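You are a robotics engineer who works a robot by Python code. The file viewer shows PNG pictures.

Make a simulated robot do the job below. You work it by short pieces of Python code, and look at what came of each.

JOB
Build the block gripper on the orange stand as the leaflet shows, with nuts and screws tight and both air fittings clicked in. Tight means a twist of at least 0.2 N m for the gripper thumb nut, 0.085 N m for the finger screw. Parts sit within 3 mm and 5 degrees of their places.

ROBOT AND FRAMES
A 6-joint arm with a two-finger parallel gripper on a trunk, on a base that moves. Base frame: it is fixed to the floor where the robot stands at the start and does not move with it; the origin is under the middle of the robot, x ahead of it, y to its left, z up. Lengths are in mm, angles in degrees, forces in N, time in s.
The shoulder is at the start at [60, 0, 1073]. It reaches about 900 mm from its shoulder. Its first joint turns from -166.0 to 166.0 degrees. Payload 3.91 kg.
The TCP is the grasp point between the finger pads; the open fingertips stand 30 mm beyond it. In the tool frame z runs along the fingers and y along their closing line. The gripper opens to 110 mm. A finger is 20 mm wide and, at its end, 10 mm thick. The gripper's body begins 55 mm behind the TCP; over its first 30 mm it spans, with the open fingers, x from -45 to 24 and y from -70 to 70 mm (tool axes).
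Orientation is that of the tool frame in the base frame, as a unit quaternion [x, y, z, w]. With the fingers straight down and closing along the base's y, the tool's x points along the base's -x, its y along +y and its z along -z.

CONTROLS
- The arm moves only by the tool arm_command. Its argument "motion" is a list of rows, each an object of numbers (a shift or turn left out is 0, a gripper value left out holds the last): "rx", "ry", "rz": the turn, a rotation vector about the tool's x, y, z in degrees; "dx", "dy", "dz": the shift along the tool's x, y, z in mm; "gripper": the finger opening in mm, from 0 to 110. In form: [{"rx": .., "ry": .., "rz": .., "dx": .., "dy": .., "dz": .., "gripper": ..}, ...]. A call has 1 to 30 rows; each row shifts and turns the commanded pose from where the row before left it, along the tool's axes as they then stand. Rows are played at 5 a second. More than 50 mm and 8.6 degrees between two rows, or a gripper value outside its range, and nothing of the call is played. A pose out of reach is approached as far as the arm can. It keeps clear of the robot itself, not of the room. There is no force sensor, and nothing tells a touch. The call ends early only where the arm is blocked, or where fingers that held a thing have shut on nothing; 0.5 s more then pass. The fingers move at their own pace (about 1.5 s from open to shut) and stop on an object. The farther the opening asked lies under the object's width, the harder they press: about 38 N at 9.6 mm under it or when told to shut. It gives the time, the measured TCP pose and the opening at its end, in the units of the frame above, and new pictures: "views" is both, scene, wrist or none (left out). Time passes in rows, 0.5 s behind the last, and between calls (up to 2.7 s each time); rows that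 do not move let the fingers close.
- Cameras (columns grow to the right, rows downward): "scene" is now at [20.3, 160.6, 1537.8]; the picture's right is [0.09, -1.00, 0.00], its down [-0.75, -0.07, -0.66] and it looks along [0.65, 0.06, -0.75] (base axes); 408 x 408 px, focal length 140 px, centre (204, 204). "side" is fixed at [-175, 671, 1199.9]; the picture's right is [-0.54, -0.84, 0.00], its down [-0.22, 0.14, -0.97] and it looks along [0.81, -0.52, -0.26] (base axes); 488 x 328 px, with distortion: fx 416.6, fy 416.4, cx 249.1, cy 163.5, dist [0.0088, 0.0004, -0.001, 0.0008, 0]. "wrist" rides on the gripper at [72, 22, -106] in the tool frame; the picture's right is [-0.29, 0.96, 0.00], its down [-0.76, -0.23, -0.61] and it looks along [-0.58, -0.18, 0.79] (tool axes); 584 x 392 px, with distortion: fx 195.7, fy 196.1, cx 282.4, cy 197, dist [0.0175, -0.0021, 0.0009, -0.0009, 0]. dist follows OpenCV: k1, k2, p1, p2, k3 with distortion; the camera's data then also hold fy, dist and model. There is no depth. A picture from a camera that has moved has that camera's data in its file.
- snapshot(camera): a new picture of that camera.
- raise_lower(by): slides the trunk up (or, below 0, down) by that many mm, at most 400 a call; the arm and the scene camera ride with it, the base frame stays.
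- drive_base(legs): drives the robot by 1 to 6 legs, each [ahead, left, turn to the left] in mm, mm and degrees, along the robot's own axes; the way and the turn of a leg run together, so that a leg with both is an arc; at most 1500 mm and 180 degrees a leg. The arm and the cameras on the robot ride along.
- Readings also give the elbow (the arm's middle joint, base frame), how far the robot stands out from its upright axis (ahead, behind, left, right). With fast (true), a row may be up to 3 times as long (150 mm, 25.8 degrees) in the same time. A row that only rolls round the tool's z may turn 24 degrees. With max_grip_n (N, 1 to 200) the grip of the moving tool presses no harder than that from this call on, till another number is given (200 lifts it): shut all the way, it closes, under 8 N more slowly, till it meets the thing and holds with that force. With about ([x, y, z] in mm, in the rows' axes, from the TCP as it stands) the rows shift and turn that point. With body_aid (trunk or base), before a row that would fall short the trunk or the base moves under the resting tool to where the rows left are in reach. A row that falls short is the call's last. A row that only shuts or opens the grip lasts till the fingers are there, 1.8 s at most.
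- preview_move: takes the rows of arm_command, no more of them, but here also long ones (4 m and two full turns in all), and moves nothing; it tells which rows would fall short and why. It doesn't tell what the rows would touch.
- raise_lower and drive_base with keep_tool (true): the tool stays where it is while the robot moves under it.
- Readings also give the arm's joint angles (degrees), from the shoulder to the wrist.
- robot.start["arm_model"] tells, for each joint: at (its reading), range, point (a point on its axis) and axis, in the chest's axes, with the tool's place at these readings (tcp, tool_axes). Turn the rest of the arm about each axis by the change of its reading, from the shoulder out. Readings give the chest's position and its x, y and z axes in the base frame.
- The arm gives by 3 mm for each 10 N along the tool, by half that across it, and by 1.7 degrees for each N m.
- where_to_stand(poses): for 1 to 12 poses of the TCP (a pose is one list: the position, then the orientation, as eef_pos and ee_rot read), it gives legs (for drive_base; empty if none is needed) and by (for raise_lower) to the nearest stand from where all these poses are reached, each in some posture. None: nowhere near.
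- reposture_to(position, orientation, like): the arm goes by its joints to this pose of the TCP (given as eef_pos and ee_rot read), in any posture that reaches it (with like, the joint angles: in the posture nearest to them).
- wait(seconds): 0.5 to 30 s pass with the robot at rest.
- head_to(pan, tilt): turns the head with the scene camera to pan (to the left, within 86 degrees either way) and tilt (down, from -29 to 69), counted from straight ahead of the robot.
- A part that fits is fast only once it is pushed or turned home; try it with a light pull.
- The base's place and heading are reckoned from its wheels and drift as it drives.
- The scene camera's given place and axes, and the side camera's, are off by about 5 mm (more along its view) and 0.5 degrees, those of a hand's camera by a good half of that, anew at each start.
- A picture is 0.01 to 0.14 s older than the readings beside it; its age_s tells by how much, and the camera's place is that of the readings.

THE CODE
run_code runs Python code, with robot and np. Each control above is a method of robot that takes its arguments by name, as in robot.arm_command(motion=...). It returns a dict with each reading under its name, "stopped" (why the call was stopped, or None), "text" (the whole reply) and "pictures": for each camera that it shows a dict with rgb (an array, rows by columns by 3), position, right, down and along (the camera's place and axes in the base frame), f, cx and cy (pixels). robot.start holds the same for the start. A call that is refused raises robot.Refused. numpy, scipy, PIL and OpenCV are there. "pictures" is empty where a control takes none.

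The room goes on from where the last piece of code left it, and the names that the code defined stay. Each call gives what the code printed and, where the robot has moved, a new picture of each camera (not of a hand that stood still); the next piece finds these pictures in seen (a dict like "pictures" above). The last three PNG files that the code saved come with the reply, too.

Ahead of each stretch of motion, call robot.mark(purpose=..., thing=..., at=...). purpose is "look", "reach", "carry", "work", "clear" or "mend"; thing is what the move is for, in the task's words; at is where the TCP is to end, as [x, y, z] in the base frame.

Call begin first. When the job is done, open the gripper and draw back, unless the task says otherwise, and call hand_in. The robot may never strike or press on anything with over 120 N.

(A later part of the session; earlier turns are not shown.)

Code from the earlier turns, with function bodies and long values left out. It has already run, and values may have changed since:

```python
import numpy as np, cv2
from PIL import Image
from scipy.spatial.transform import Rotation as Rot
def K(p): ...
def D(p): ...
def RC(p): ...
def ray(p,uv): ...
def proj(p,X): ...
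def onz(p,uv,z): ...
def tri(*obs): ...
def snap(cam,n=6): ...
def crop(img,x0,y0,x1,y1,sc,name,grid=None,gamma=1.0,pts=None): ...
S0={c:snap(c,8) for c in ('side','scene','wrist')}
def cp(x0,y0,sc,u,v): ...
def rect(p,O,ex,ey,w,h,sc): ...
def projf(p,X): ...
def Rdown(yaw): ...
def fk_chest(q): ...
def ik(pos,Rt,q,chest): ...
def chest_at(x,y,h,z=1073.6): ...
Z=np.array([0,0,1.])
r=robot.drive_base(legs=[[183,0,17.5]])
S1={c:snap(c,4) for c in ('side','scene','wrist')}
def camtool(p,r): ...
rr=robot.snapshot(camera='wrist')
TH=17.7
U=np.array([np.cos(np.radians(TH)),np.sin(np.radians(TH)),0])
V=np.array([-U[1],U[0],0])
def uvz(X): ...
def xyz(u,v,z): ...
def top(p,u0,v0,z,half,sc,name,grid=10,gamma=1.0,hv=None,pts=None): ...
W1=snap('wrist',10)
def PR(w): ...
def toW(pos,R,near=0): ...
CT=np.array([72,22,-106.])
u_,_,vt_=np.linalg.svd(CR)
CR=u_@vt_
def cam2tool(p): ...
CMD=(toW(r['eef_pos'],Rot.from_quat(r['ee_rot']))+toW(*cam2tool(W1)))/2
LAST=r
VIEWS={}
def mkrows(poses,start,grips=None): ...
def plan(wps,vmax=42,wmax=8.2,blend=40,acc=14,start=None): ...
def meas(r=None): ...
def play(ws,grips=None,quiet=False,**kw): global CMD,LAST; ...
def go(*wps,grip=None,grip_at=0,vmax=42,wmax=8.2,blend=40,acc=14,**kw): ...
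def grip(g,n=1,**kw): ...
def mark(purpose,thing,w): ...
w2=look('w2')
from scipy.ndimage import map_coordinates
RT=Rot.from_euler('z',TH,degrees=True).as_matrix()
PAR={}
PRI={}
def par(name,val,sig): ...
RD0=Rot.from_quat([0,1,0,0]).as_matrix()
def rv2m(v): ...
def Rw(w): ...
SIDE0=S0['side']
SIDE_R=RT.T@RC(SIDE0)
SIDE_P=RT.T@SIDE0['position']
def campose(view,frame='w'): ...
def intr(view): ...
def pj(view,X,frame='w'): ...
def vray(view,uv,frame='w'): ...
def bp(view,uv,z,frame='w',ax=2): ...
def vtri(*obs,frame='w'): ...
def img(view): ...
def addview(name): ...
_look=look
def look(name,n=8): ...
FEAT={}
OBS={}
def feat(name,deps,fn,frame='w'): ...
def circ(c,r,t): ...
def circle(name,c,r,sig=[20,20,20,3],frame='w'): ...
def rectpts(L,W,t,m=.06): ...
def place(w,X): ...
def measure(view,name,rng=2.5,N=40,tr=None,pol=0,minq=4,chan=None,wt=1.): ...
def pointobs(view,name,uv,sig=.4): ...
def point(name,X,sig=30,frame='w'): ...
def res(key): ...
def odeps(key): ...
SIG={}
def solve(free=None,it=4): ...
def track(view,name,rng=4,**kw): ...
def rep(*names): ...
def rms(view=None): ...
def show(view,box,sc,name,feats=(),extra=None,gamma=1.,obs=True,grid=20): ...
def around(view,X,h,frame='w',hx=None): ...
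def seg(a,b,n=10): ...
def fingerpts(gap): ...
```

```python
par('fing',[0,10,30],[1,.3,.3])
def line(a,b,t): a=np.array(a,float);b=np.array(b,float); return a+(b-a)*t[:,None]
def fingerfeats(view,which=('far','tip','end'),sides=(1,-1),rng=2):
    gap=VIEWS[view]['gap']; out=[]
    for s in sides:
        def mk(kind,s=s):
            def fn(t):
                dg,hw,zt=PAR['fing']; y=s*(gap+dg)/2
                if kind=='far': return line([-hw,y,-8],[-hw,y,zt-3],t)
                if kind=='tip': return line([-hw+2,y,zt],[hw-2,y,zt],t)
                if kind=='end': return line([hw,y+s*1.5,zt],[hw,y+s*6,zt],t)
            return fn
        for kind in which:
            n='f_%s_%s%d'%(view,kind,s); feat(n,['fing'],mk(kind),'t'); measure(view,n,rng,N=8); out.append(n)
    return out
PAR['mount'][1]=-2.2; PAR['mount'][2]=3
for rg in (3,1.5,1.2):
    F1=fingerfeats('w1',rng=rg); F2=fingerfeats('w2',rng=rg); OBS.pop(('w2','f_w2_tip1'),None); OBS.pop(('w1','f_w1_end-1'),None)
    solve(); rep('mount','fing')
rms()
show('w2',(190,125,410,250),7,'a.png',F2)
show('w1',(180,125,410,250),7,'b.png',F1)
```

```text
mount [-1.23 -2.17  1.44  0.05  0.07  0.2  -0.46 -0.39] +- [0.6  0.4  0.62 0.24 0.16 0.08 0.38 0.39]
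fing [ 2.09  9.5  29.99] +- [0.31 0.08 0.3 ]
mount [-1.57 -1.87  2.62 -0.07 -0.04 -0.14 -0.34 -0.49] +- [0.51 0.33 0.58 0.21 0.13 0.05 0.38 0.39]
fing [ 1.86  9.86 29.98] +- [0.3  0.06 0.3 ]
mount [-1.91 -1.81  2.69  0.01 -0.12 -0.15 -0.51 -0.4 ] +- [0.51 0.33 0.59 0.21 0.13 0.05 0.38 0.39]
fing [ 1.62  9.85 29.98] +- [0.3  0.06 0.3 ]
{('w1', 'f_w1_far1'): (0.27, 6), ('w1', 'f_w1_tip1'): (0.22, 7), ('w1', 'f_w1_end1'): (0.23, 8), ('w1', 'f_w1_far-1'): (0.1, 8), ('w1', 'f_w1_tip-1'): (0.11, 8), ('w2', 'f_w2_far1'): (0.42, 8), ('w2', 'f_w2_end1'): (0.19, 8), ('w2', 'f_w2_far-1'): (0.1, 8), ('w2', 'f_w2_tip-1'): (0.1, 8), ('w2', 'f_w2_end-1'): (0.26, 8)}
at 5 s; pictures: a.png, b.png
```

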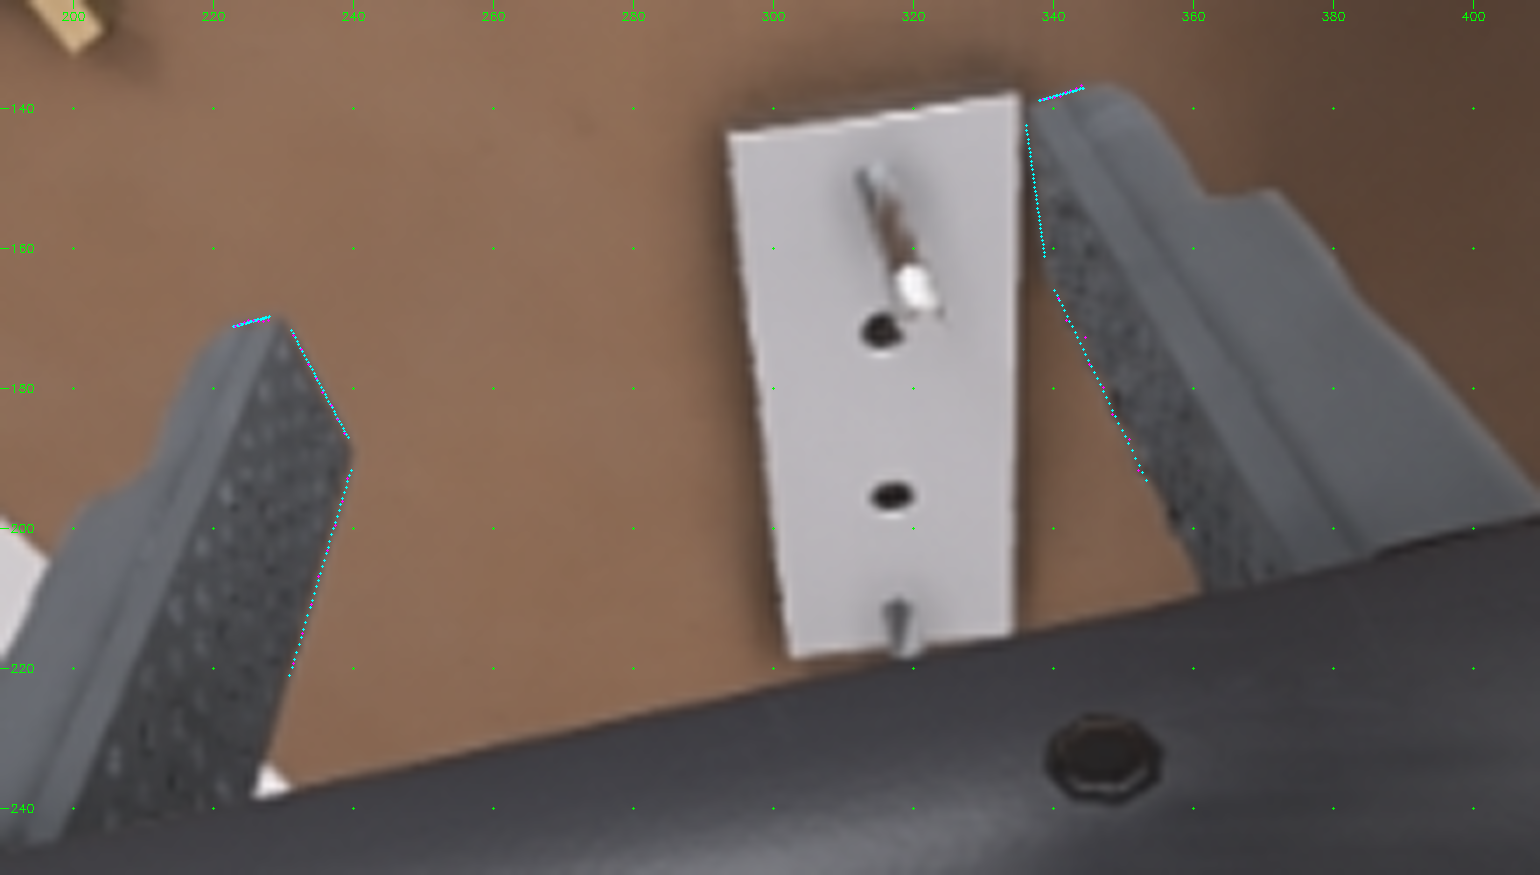

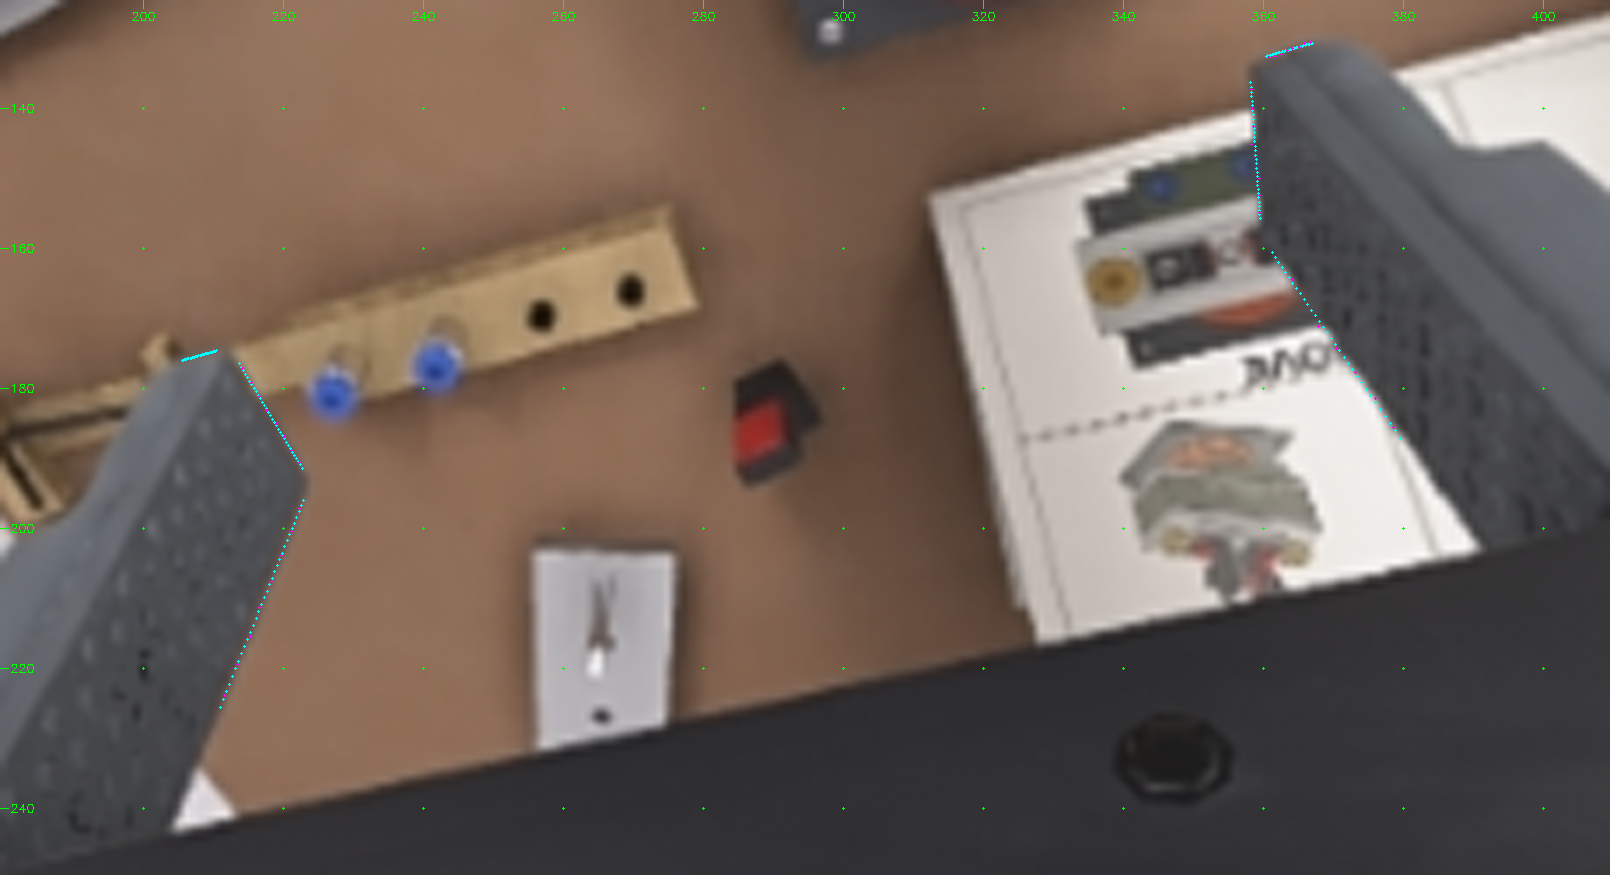

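```python
PRI['fing'][1][0]=.5
par('bpdim',[140,56,22,3.8],[3,2,1,1])
def plate_feats(n,frame='w'):
    feat(n+'.rect',[n,'bpdim'],lambda t:tf(n,frame,rectpts(*PAR['bpdim'][:2],t)),frame)
    for s in (1,-1): feat(n+'.h%d'%s,[n,'bpdim'],lambda t,s=s:tf(n,frame,circ([s*PAR['bpdim'][2],0,0],PAR['bpdim'][3],t)),frame)
def tf(n,frame,X):
    Y=place(PAR[n],X)
    return Y if frame=='w' else Y@RD0   # held things: pose given in the 'upright' tool frame (x=-tool x, z up)
par('bp',[874,-150,863,-20.3],[10,10,10,5]); plate_feats('bp')
par('rack',[694,-130,866,0,32,146],[10,10,10,3,5,10]); feat('rack',['rack'],lambda t:place(PAR['rack'][:4],rectpts(*PAR['rack'][4:],t)))
circle('sc1',[694,-75,876],5); circle('sc2',[694,-106,876],5); circle('ft1',[694,-143,890],7.5); circle('ft2',[694,-181,890],7.5)
BLUE=[-1,0,1]
for rg in (3.5,1.5):
    track('w2','bp.rect',rg,pol=-1); track('w2','bp.h1',min(rg,2.5),pol=1,N=20); track('w2','bp.h-1',min(rg,2.5),pol=1,N=20,tr=[(.3,.95)])
    track('w1','bp.rect',rg,pol=-1,tr=[(.4,.85)])
    track('w2','rack',rg,pol=-1,tr=[(0,.8),(.95,1)]); track('w1','rack',min(rg,2),pol=-1,tr=[(.15,.5)])
    for v in ('w1','w2'):
        for n in('sc1','sc2'): track(v,n,min(rg,2.5),pol=1,N=20,tr=[(.75,1.25)] if v=='w1' else None)
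        for n in('ft1','ft2'): track(v,n,min(rg,2.5),pol=-1,N=20,chan=BLUE,tr=[(.7,1.2)] if v=='w1' else None)
    solve()
rep('mount','fing','bp','bpdim','rack','sc1','sc2','ft1','ft2','@w1','@w2'); rms()
show('w2',(190,0,360,230),5,'a.png',['bp.rect','bp.h1','bp.h-1','rack','sc1','sc2','ft1','ft2'])
```

```text
mount [-2.07 -2.43  3.09  0.02  0.02 -0.15 -0.76 -0.36] +- [0.33 0.25 0.5  0.15 0.12 0.04 0.36 0.38]
fing [ 1.2   9.81 29.98] +- [0.26 0.06 0.3 ]
bp [ 875.44 -152.09  858.72  -19.99] +- [1.2  0.58 1.63 0.19]
bpdim [140.69  56.27  22.22   4.19] +- [0.84 0.38 0.18 0.09]
rack [ 695.97 -131.1   864.5     0.46   32.39  144.41] +- [0.56 0.46 1.09 0.14 0.18 0.52]
sc1 [693.85 -75.77 877.92   4.6 ] +- [0.56 0.41 1.05 0.09]
sc2 [ 695.75 -109.    873.63    4.77] +- [0.55 0.41 1.11 0.06]
ft1 [ 696.14 -144.56  891.46    7.06] +- [0.51 0.42 1.13 0.06]
ft2 [ 696.38 -182.19  891.12    7.13] +- [0.51 0.53 1.18 0.07]
@w1 [ 561.88   -4.72 1176.4     0.02    0.      0.02] +- [0.34 0.33 0.34 0.06 0.07 0.06]
@w2 [ 765.08 -151.02 1010.3   -11.89    0.02   -0.01] +- [0.34 0.33 0.34 0.06 0.07 0.07]
{('w1', 'f_w1_far1'): (0.26, 6), ('w1', 'f_w1_tip1'): (0.23, 7), ('w1', 'f_w1_end1'): (0.23, 8), ('w1', 'f_w1_far-1'): (0.1, 8), ('w1', 'f_w1_tip-1'): (0.15, 8), ('w2', 'f_w2_far1'): (0.43, 8), ('w2', 'f_w2_end1'): (0.2, 8), ('w2', 'f_w2_far-1'): (0.12, 8), ('w2', 'f_w2_tip-1'): (0.13, 8), ('w2', 'f_w2_end-1'): (0.27, 8), ('w2', 'bp.rect'): (0.15, 38), ('w2', 'bp.h1'): (0.13, 20), ('w2', 'bp.h-1'): (0.25, 13), ('w1', 'bp.rect'): (0.12, 18), ('w2', 'rack'): (0.1, 26), ('w1', 'rack'): (0.14, 14), ('w1', 'sc1'): (0.14, 10), ('w1', 'sc2'): (0.08, 10), ('w1', 'ft1'): (0.09, 10), ('w1', 'ft2'): (0.1, 10), ('w2', 'sc1'): (0.54, 10), ('w2', 'sc2'): (0.08, 20), ('w2', 'ft1'): (0.09, 20), ('w2', 'ft2'):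 (0.16, 20)}
at 5 s; pictures: a.png
```

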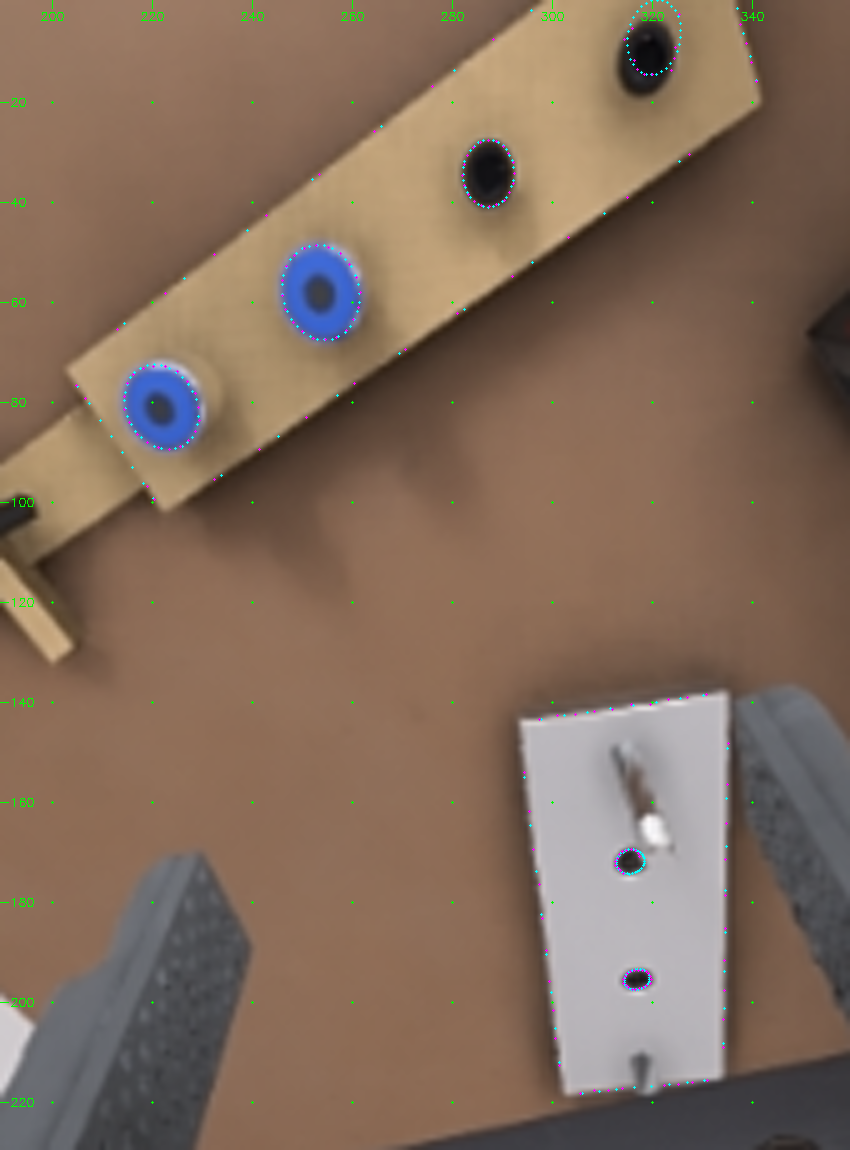

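```python
PAR['sc1'][:]=[695.6,-77,874,4.8]; track('w2','sc1',2,pol=1,N=20,minq=15)
go([868,-149.5,950,-20],[875,-151.3,910,-20])
w3=look('w3')
for rg in (3,1.5):
    track('w3','bp.rect',rg,pol=-1,tr=[(.4,.92)]); track('w3','bp.h1',min(rg,2.5),pol=1,N=20); track('w3','bp.h-1',min(rg,2.5),pol=1,N=20)
    solve()
rep('mount','fing','bp','bpdim','@w3'); rms('w3')
show('w3',(190,0,420,250),5,'a.png',['bp.rect','bp.h1','bp.h-1'])
show('w3.s',(185,125,260,200),12,'b.png',['bp.rect'])
```

```text
t 6.1 cmd [ 875.  -151.3  910.   -20.     0.     0. ] err [ 1.34  1.16 -1.2   0.12  0.23 -0.22] gap 79.9 q [10.9, 69.2, 0.0, 35.6, 0.1, 75.4, 9.0] trunk [-513.0, 77.0]
w3 eef-cmd [ 1.34  1.16 -1.2   0.12  0.23 -0.22] cam-cmd [ 1.72 -1.36 -0.37  0.14  0.21 -0.  ]
mount [-1.99 -2.21  3.23 -0.01 -0.01 -0.13 -0.6  -0.51] +- [0.27 0.2  0.48 0.12 0.1  0.04 0.33 0.37]
fing [ 1.21  9.8  29.98] +- [0.26 0.05 0.3 ]
bp [ 875.29 -152.55  859.56  -20.22] +- [0.5  0.36 0.84 0.11]
bpdim [140.58  56.13  22.16   4.45] +- [0.52 0.23 0.1  0.04]
@w3 [ 876.11 -151.07  909.26  -19.9     0.17   -0.1 ] +- [0.32 0.29 0.32 0.07 0.07 0.07]
{('w3', 'bp.rect'): (0.13, 21), ('w3', 'bp.h1'): (0.16, 20), ('w3', 'bp.h-1'): (0.19, 20)}
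at 6 s; pictures: scene, wrist, side, a.png, b.png
```

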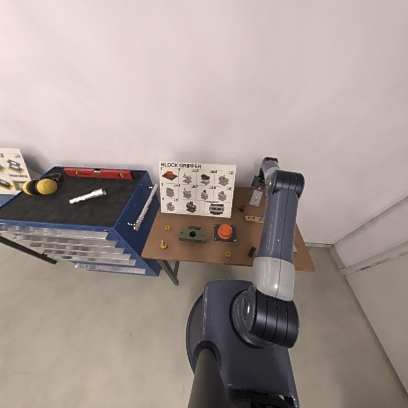

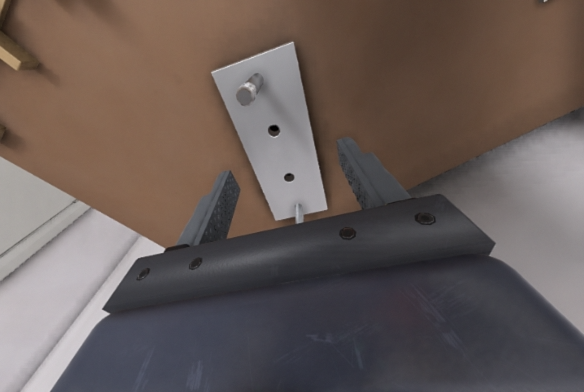

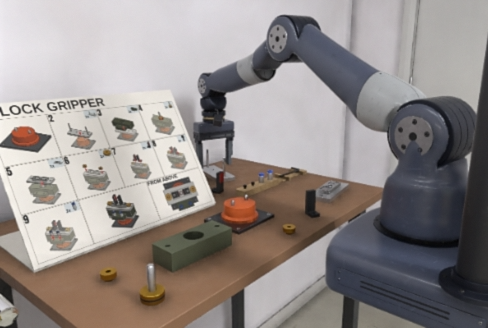

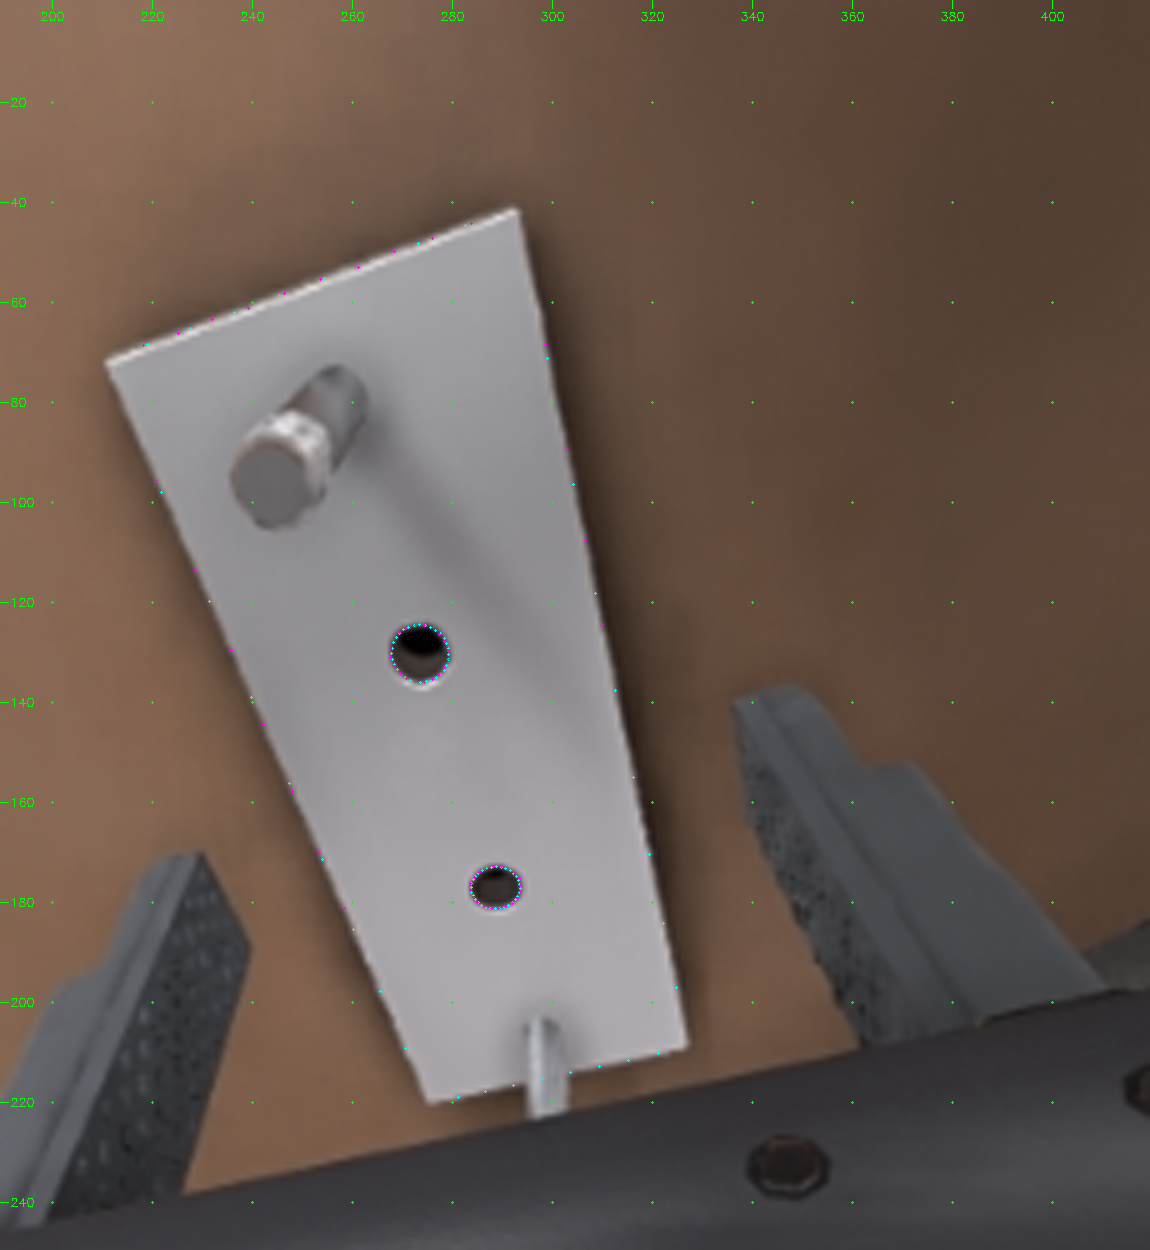

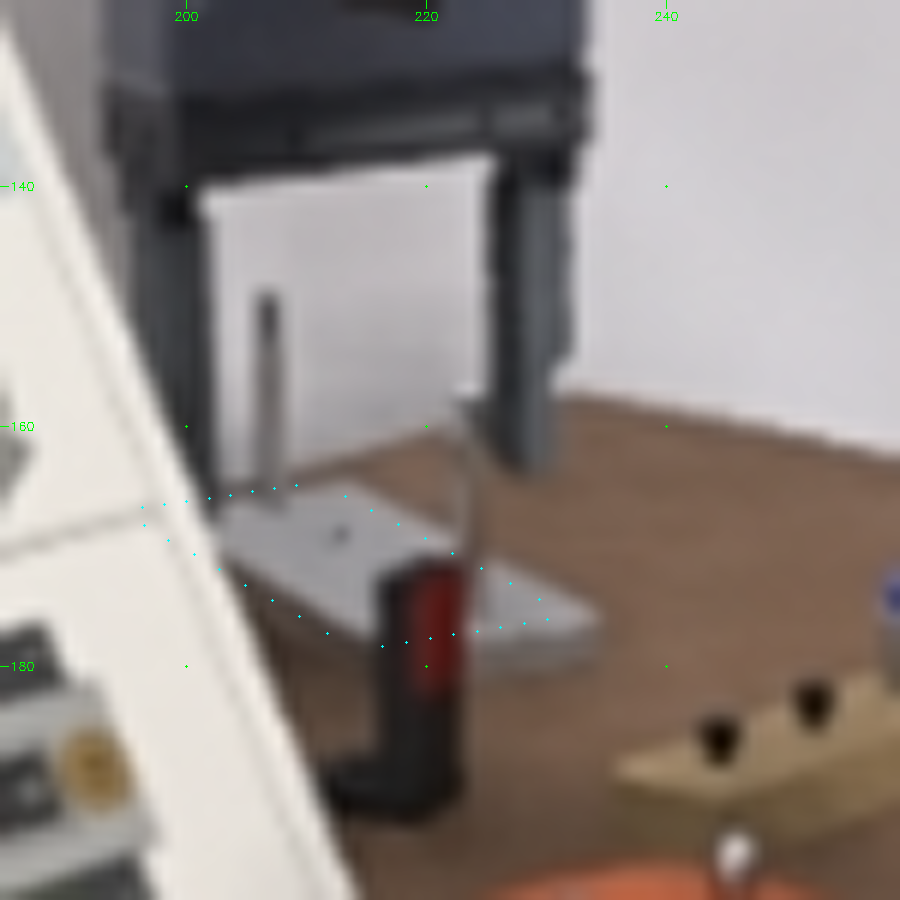

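```python
def addview(name):
    p=VIEWS[name]; w=.3*p['cmd']+.37*p['eef']+.33*p['camw']; par('@'+name,w,[.5,.5,.5,.08,.08,.08])
for n in VIEWS: addview(n)
go([874.2,-152.6,882.3,-20.3],grip=66,acc=8)
grip(0,2)
w4=look('w4')
par('bpH',[0,0,-21.5,0,0,0],[3,3,3,1,2,1]); plate_feats('bpH','t')
for rg in (3,1.5):
    track('w4','bpH.rect',rg,pol=-1,tr=[(.42,.83)]); track('w4','bpH.h1',min(rg,2.5),pol=1,N=20); track('w4','bpH.h-1',min(rg,2.5),pol=1,N=20)
    solve()
rep('bpH','bpdim','bp'); rms('w4')
show('w4',(170,0,400,250),5,'a.png',['bpH.rect','bpH.h1','bpH.h-1'])
# stand in w1
par('st',[592,59,892,0],[10,10,10,3]); par('stdim',[34.5,100,120,-36],[3,4,4,5])
feat('st.top',['st','stdim'],lambda t:circ(PAR['st'],PAR['stdim'][0],t))
feat('st.rect',['st','stdim'],lambda t:place(PAR['st'],rectpts(*PAR['stdim'][1:3],t)+[0,0,PAR['stdim'][3]]))
for rg in (3,1.5):
    track('w1','st.top',rg,tr=[(.9,1.3)]); track('w1','st.rect',rg,chan=[1,0,-1],pol=1); solve()
rep('st','stdim')
show('w1',(275,55,360,140),10,'b.png',['st.top','st.rect'])
show('w4.s',(195,185,285,240),12,'c.png',['st.top','st.rect'])
```

```text
t 7.0 cmd [ 874.2 -152.6  882.3  -20.3    0.     0. ] err [-0.03  0.94 -0.5   0.08  0.11  0.23] gap 66.0 q [11.0, 70.9, 0.0, 37.0, -0.2, 72.2, 9.3] trunk [-513.0, 77.0]
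t 8.0 cmd [ 874.2 -152.6  882.3  -20.3    0.     0. ] err [ 0.78 -0.15 -0.6   0.08  0.22  0.23] gap 55.6 q [10.9, 70.9, 0.0, 36.9, -0.2, 72.3, 9.4] trunk [-513.0, 77.0]
w4 eef-cmd [ 0.78 -0.15 -0.6   0.08  0.22  0.23] cam-cmd [ 0.58 -1.3   0.7   0.06  0.15  0.22]
bpH [  1.18  -0.11 -23.05  -0.14  -0.1   -1.03] +- [0.35 0.11 0.69 0.1  0.3  0.66]
bpdim [140.5   56.12  22.17   4.51] +- [0.58 0.25 0.1  0.03]
bp [ 875.17 -152.63  859.7   -20.25] +- [0.63 0.45 0.93 0.11]
{('w4', 'bpH.rect'): (0.16, 16), ('w4', 'bpH.h1'): (0.2, 20), ('w4', 'bpH.h-1'): (0.15, 20)}
st [593.96  57.5  889.04   0.53] +- [1.87 0.87 6.86 0.26]
stdim [ 34.7  100.05 119.09 -29.99] +- [0.78 1.78 2.1  2.04]
at 8 s; pictures: scene, wrist, side, a.png, b.png, c.png
```

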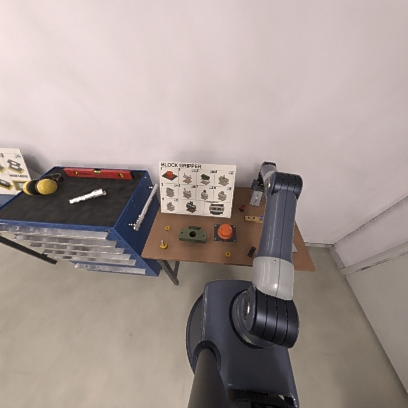

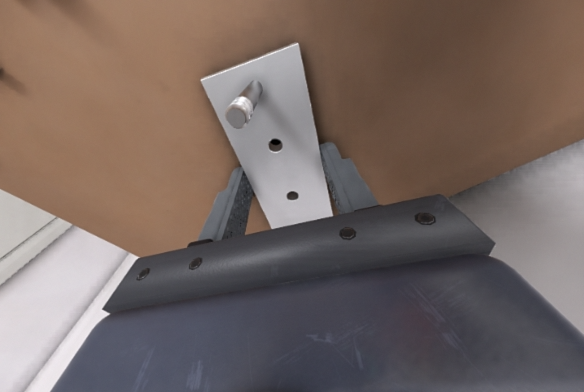

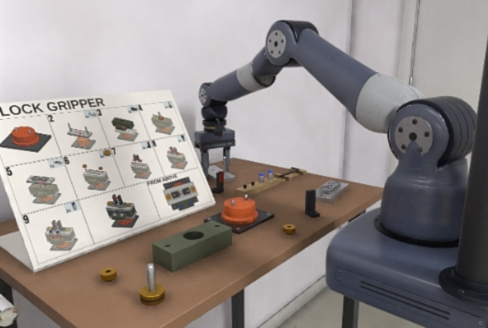

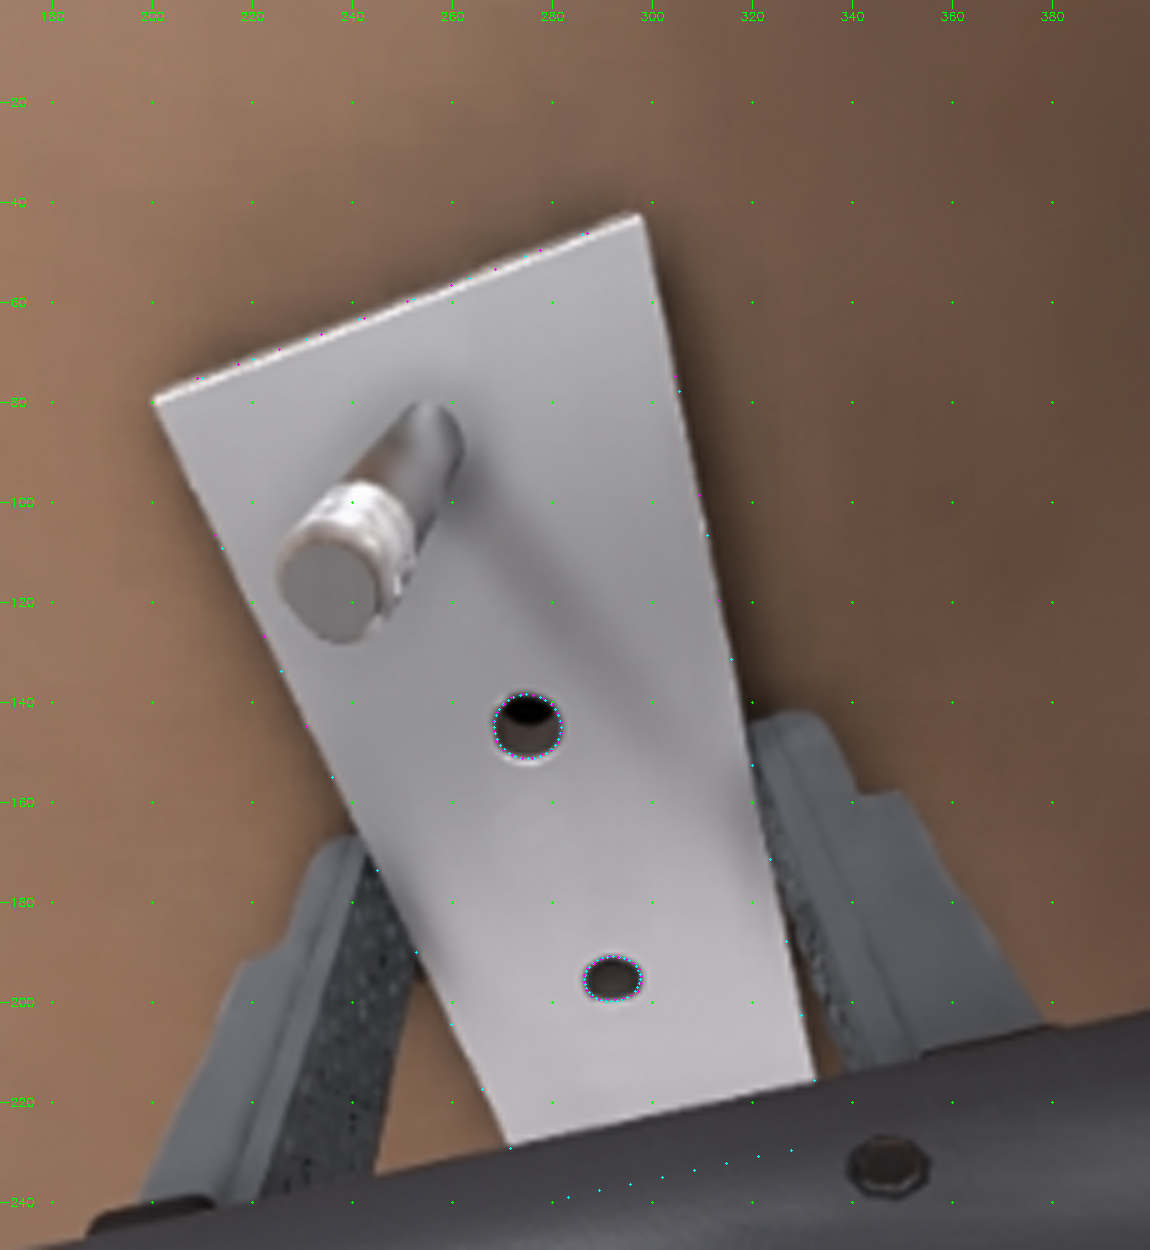

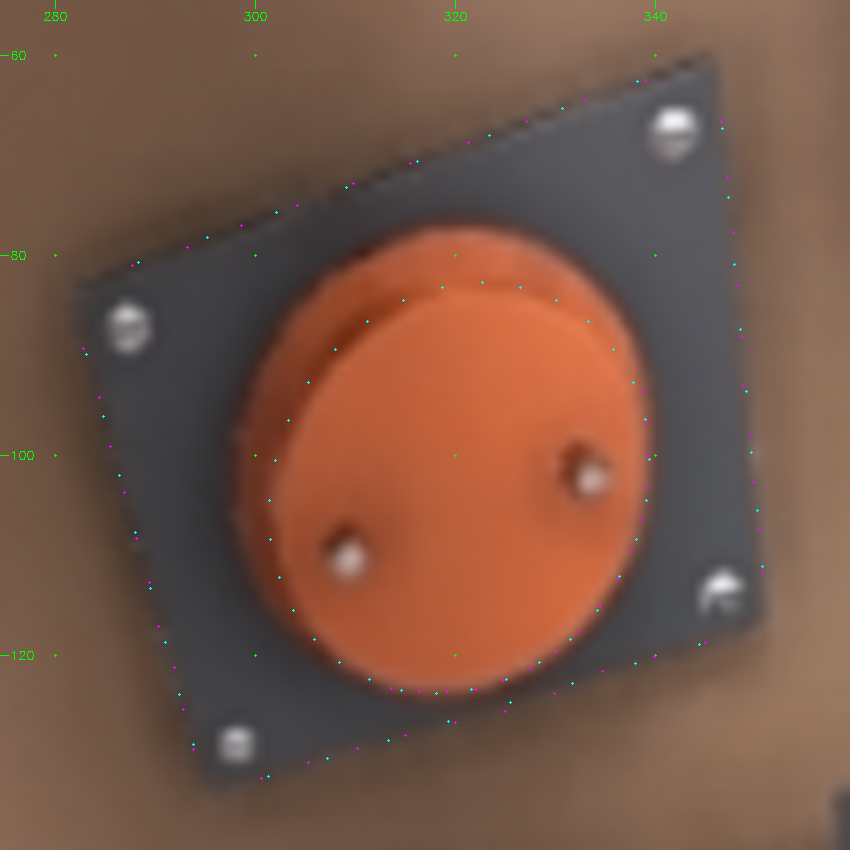

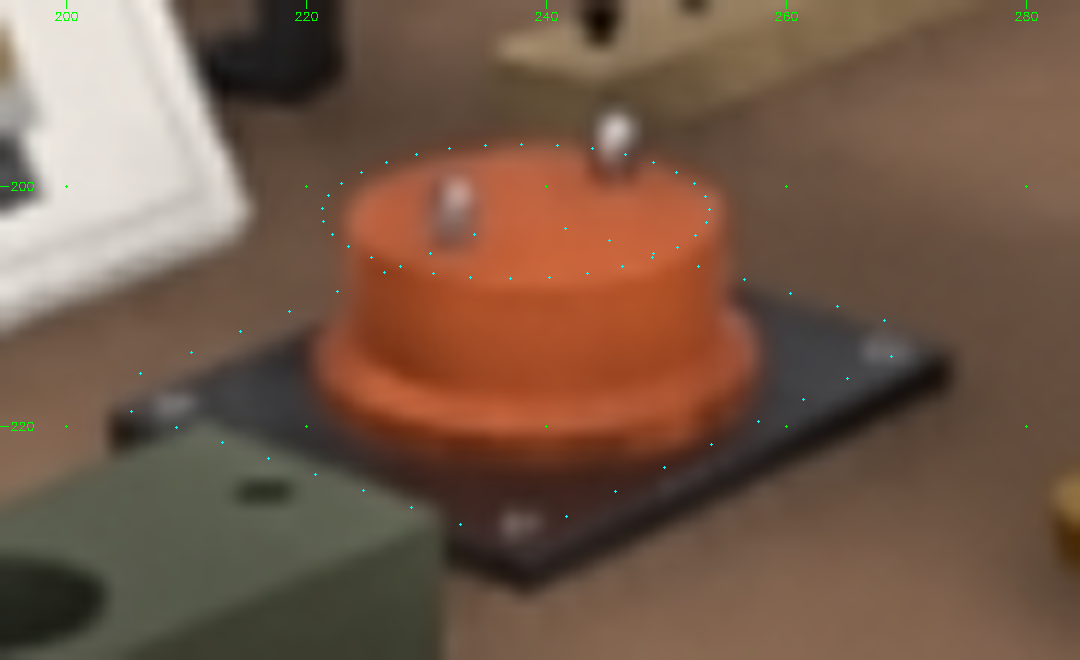

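```python
mark('carry','base plate with studs',[594,58,921])
go([872,-152,965,-22],[740,-95,968,-60],[660,12,962,-86],blend=45)
w5=look('w5')
show('w5',(60,0,400,250),4,'a.png',['st.top','st.rect','bpH.rect','bpH.h1','bpH.h-1'])
```

```text
t 11.4 cmd [660.  12. 962. -86.   0.   0.] err [ 2.01  0.73 -0.3   0.06  0.09  0.06] gap 55.6 q [-5.6, 32.9, 0.0, 94.3, 0.2, 52.7, 91.3] trunk [-513.0, 77.0]
w5 eef-cmd [ 2.01  0.73 -0.3   0.06  0.09  0.06] cam-cmd [ 3.2   0.5  -0.38  0.24  0.12 -0.06]
at 11 s; pictures: scene, wrist, side, a.png
```

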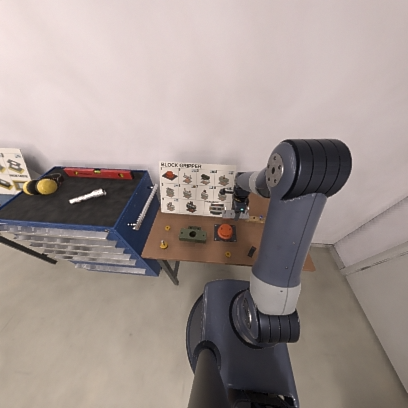

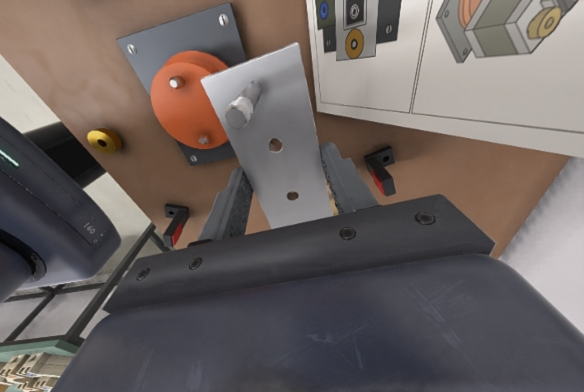

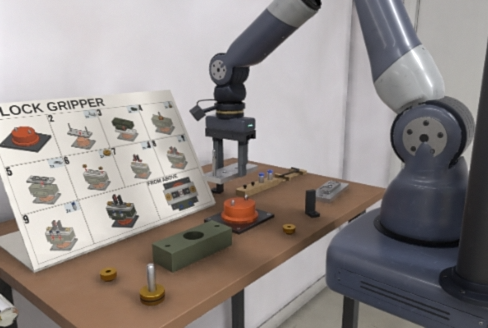

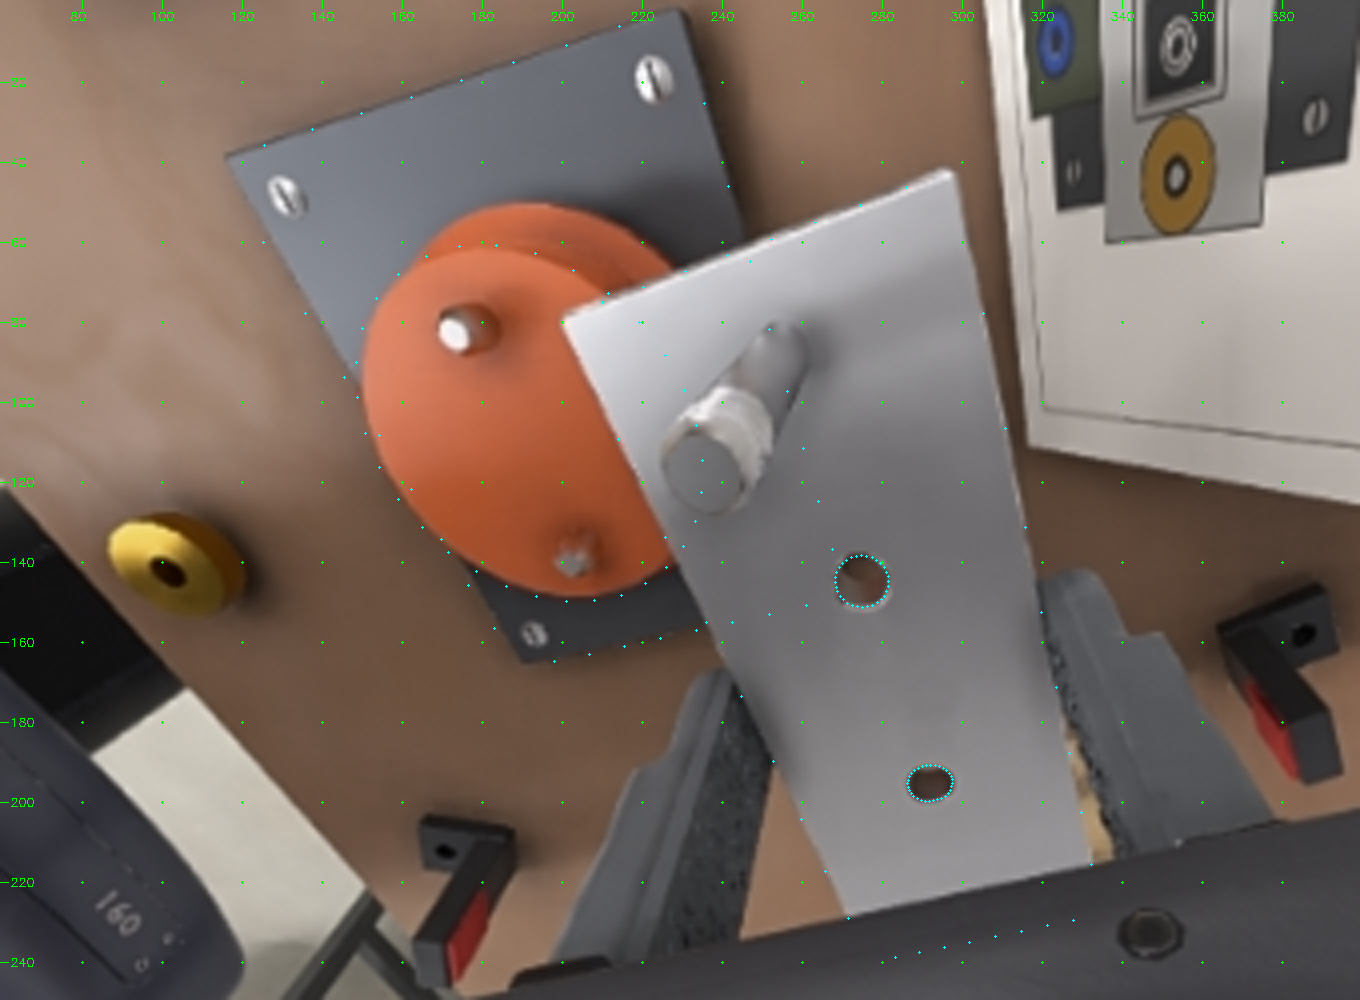

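```python
par('stdim2',[22,9,2.5,42,52,-30,4],[.3,2,1,1,1,3,.5])
for s in (1,-1):
    feat('st.pin%d'%s,['st','stdim2'],lambda t,s=s:place(PAR['st'],circ([0,s*PAR['stdim2'][0],PAR['stdim2'][1]],PAR['stdim2'][2],t)))
    for s2 in (1,-1): feat('st.b%d%d'%(s,s2),['st','stdim2'],lambda t,s=s,s2=s2:place(PAR['st'],circ([s*PAR['stdim2'][3],s2*PAR['stdim2'][4],PAR['stdim2'][5]],PAR['stdim2'][6],t)))
PRI['bpdim'][1][:3]=[.4,.3,.1]
for rg in (3,1.5):
    track('w5','st.top',rg,tr=[(.28,.8)]); track('w5','st.rect',rg,tr=[(.17,.6),(.7,.82)])
    track('w5','st.pin1',rg,pol=-1,N=16); track('w5','st.pin-1',min(rg,2),pol=-1,N=16,chan=[0,0,1])
    for b in ('11','-11','-1-1'): track('w5','st.b'+b,rg,pol=-1,N=16,wt=.6)
    for b in ('11','-11','-1-1','1-1'): track('w1','st.b'+b,min(rg,2),pol=-1,N=16,wt=.6)
    solve()
rep('mount','st','stdim','stdim2','bpH','bp','@w5','@w1'); rms('w5')
STF=[k for k in FEAT if k.startswith('st.')]
show('w5',(100,0,260,175),7,'a.png',STF)
crop(w5,300,0,584,160,5,'b.png')
```

```text
mount [-2.13 -2.2   2.95  0.11 -0.05 -0.16 -0.67 -0.57] +- [0.25 0.22 0.46 0.1  0.09 0.04 0.27 0.33]
st [594.42  57.87 887.96   0.42] +- [0.37 0.36 0.93 0.09]
stdim [ 34.3   99.94 119.48 -31.46] +- [0.17 0.37 0.42 0.44]
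stdim2 [ 22.07  12.45   2.48  41.11  51.22 -30.24   3.55] +- [0.08 0.34 0.04 0.15 0.18 0.41 0.05]
bpH [  0.89  -0.04 -22.58  -0.1   -0.14  -1.12] +- [0.23 0.09 0.53 0.1  0.29 0.65]
bp [ 874.53 -152.3   859.96  -20.21] +- [0.46 0.4  0.71 0.11]
@w5 [662.18  12.32 962.   -85.88   0.11   0.  ] +- [0.42 0.35 0.45 0.07 0.07 0.08]
@w1 [ 561.96   -4.68 1176.41    0.03   -0.04    0.03] +- [0.43 0.42 0.44 0.06 0.07 0.07]
{('w5', 'st.top'): (0.14, 21), ('w5', 'st.rect'): (0.29, 21), ('w5', 'st.pin1'): (0.12, 16), ('w5', 'st.pin-1'): (0.25, 15), ('w5', 'st.b11'): (0.23, 15), ('w5', 'st.b-11'): (0.55, 16), ('w5', 'st.b-1-1'): (0.21, 16)}
at 11 s; pictures: a.png, b.png
```

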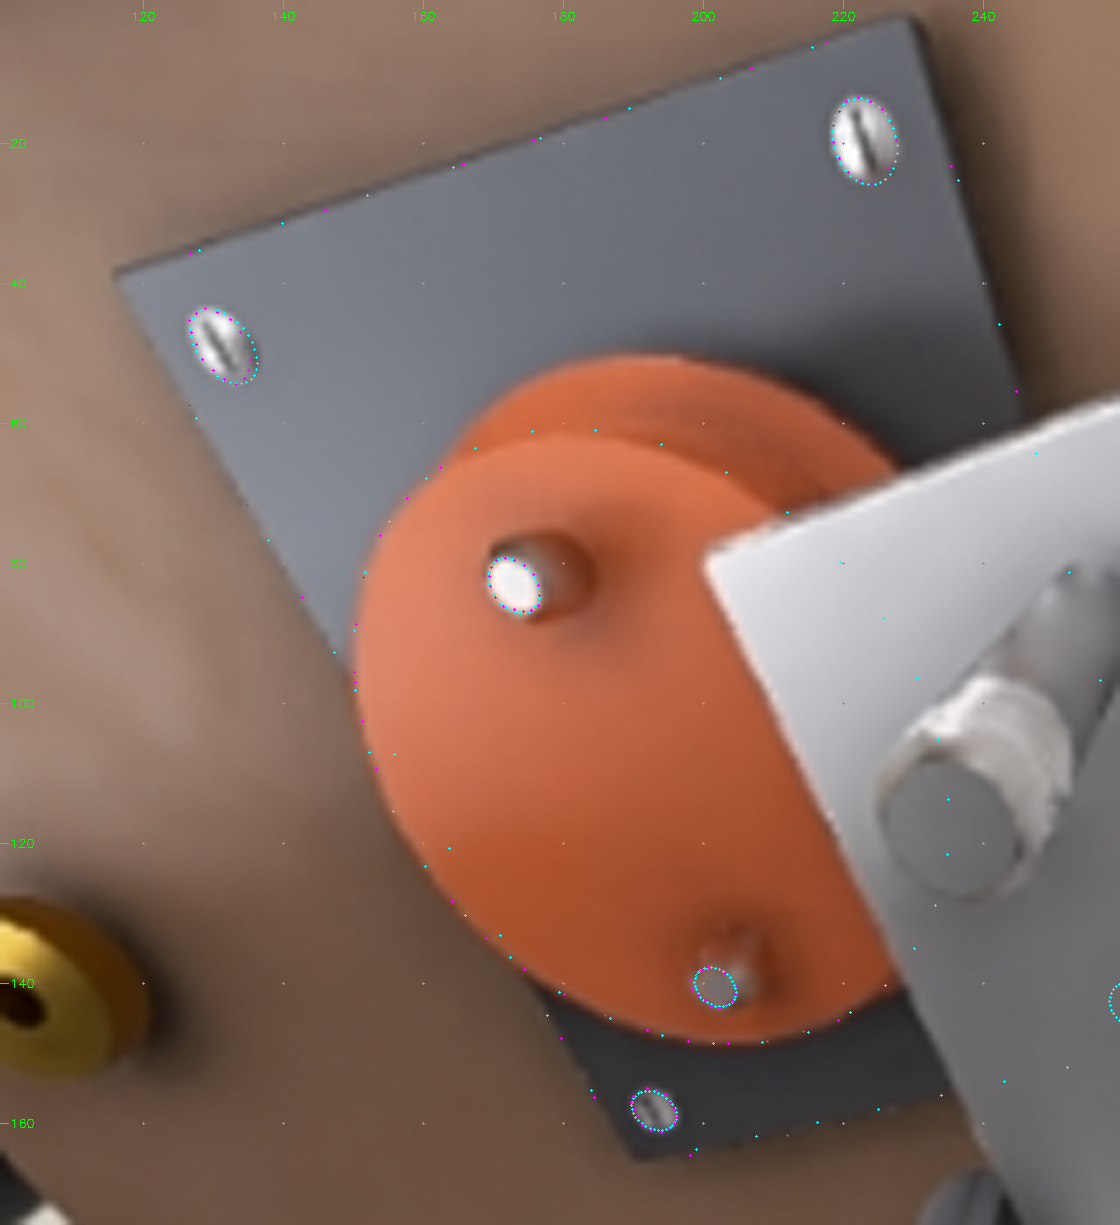

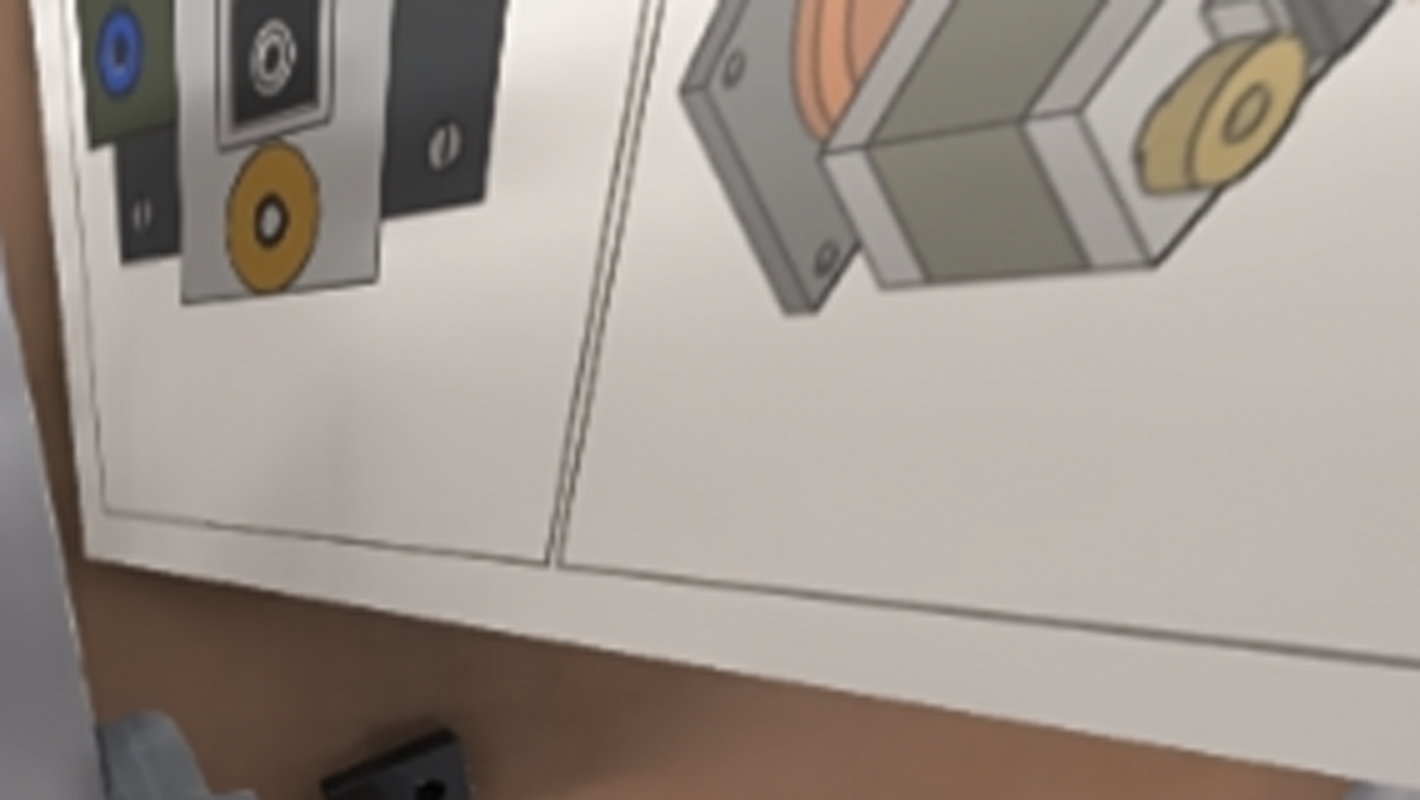

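```python
def aim(w,view,tilt=False):
    w=np.r_[w,np.zeros(6-len(w))]; d=PAR['@'+view]-VIEWS[view]['cmd']
    if not tilt: d[4:]=0
    return w-d
def tool_for(part,held):  # part: wanted [u,v,z,yaw]; held: pose in upright tool frame
    yaw=part[3]-held[3]; return np.r_[np.array(part[:3])-rv2m([0,0,yaw])@np.array(held[:3]),yaw]
def heldw(view,X): w=PAR['@'+view]; return w[:3]+np.array(X)@RD0@Rw(w).T
def up(w,dz): w=np.array(w,float).copy(); w[2]+=dz; return w
st=PAR['st']; T=tool_for([st[0],st[1],st[2]+10,st[3]-90],PAR['bpH']); print(T)
c=aim(T,'w5')
go(up(c,36),up(c,16),blend=30,acc=10)
w6=look('w6')
show('w6',(130,0,400,250),5,'a.png',STF+['bpH.rect','bpH.h1','bpH.h-1'])
crop(w6,330,0,584,200,5,'b.png')
```

```text
[594.45  58.76 920.54 -89.48]
t 13.1 cmd [592.27  58.44 936.54 -89.6    0.     0.  ] err [-1.08  1.13  0.16  0.29 -0.19 -0.13] gap 55.6 q [-14.2, 29.1, 0.0, 107.2, -0.3, 43.6, 103.7] trunk [-513.0, 77.0]
w6 eef-cmd [-1.08  1.13  0.16  0.29 -0.19 -0.13] cam-cmd [ 0.63 -0.67 -0.5   0.28 -0.24 -0.17]
at 13 s; pictures: scene, wrist, side, a.png, b.png
```

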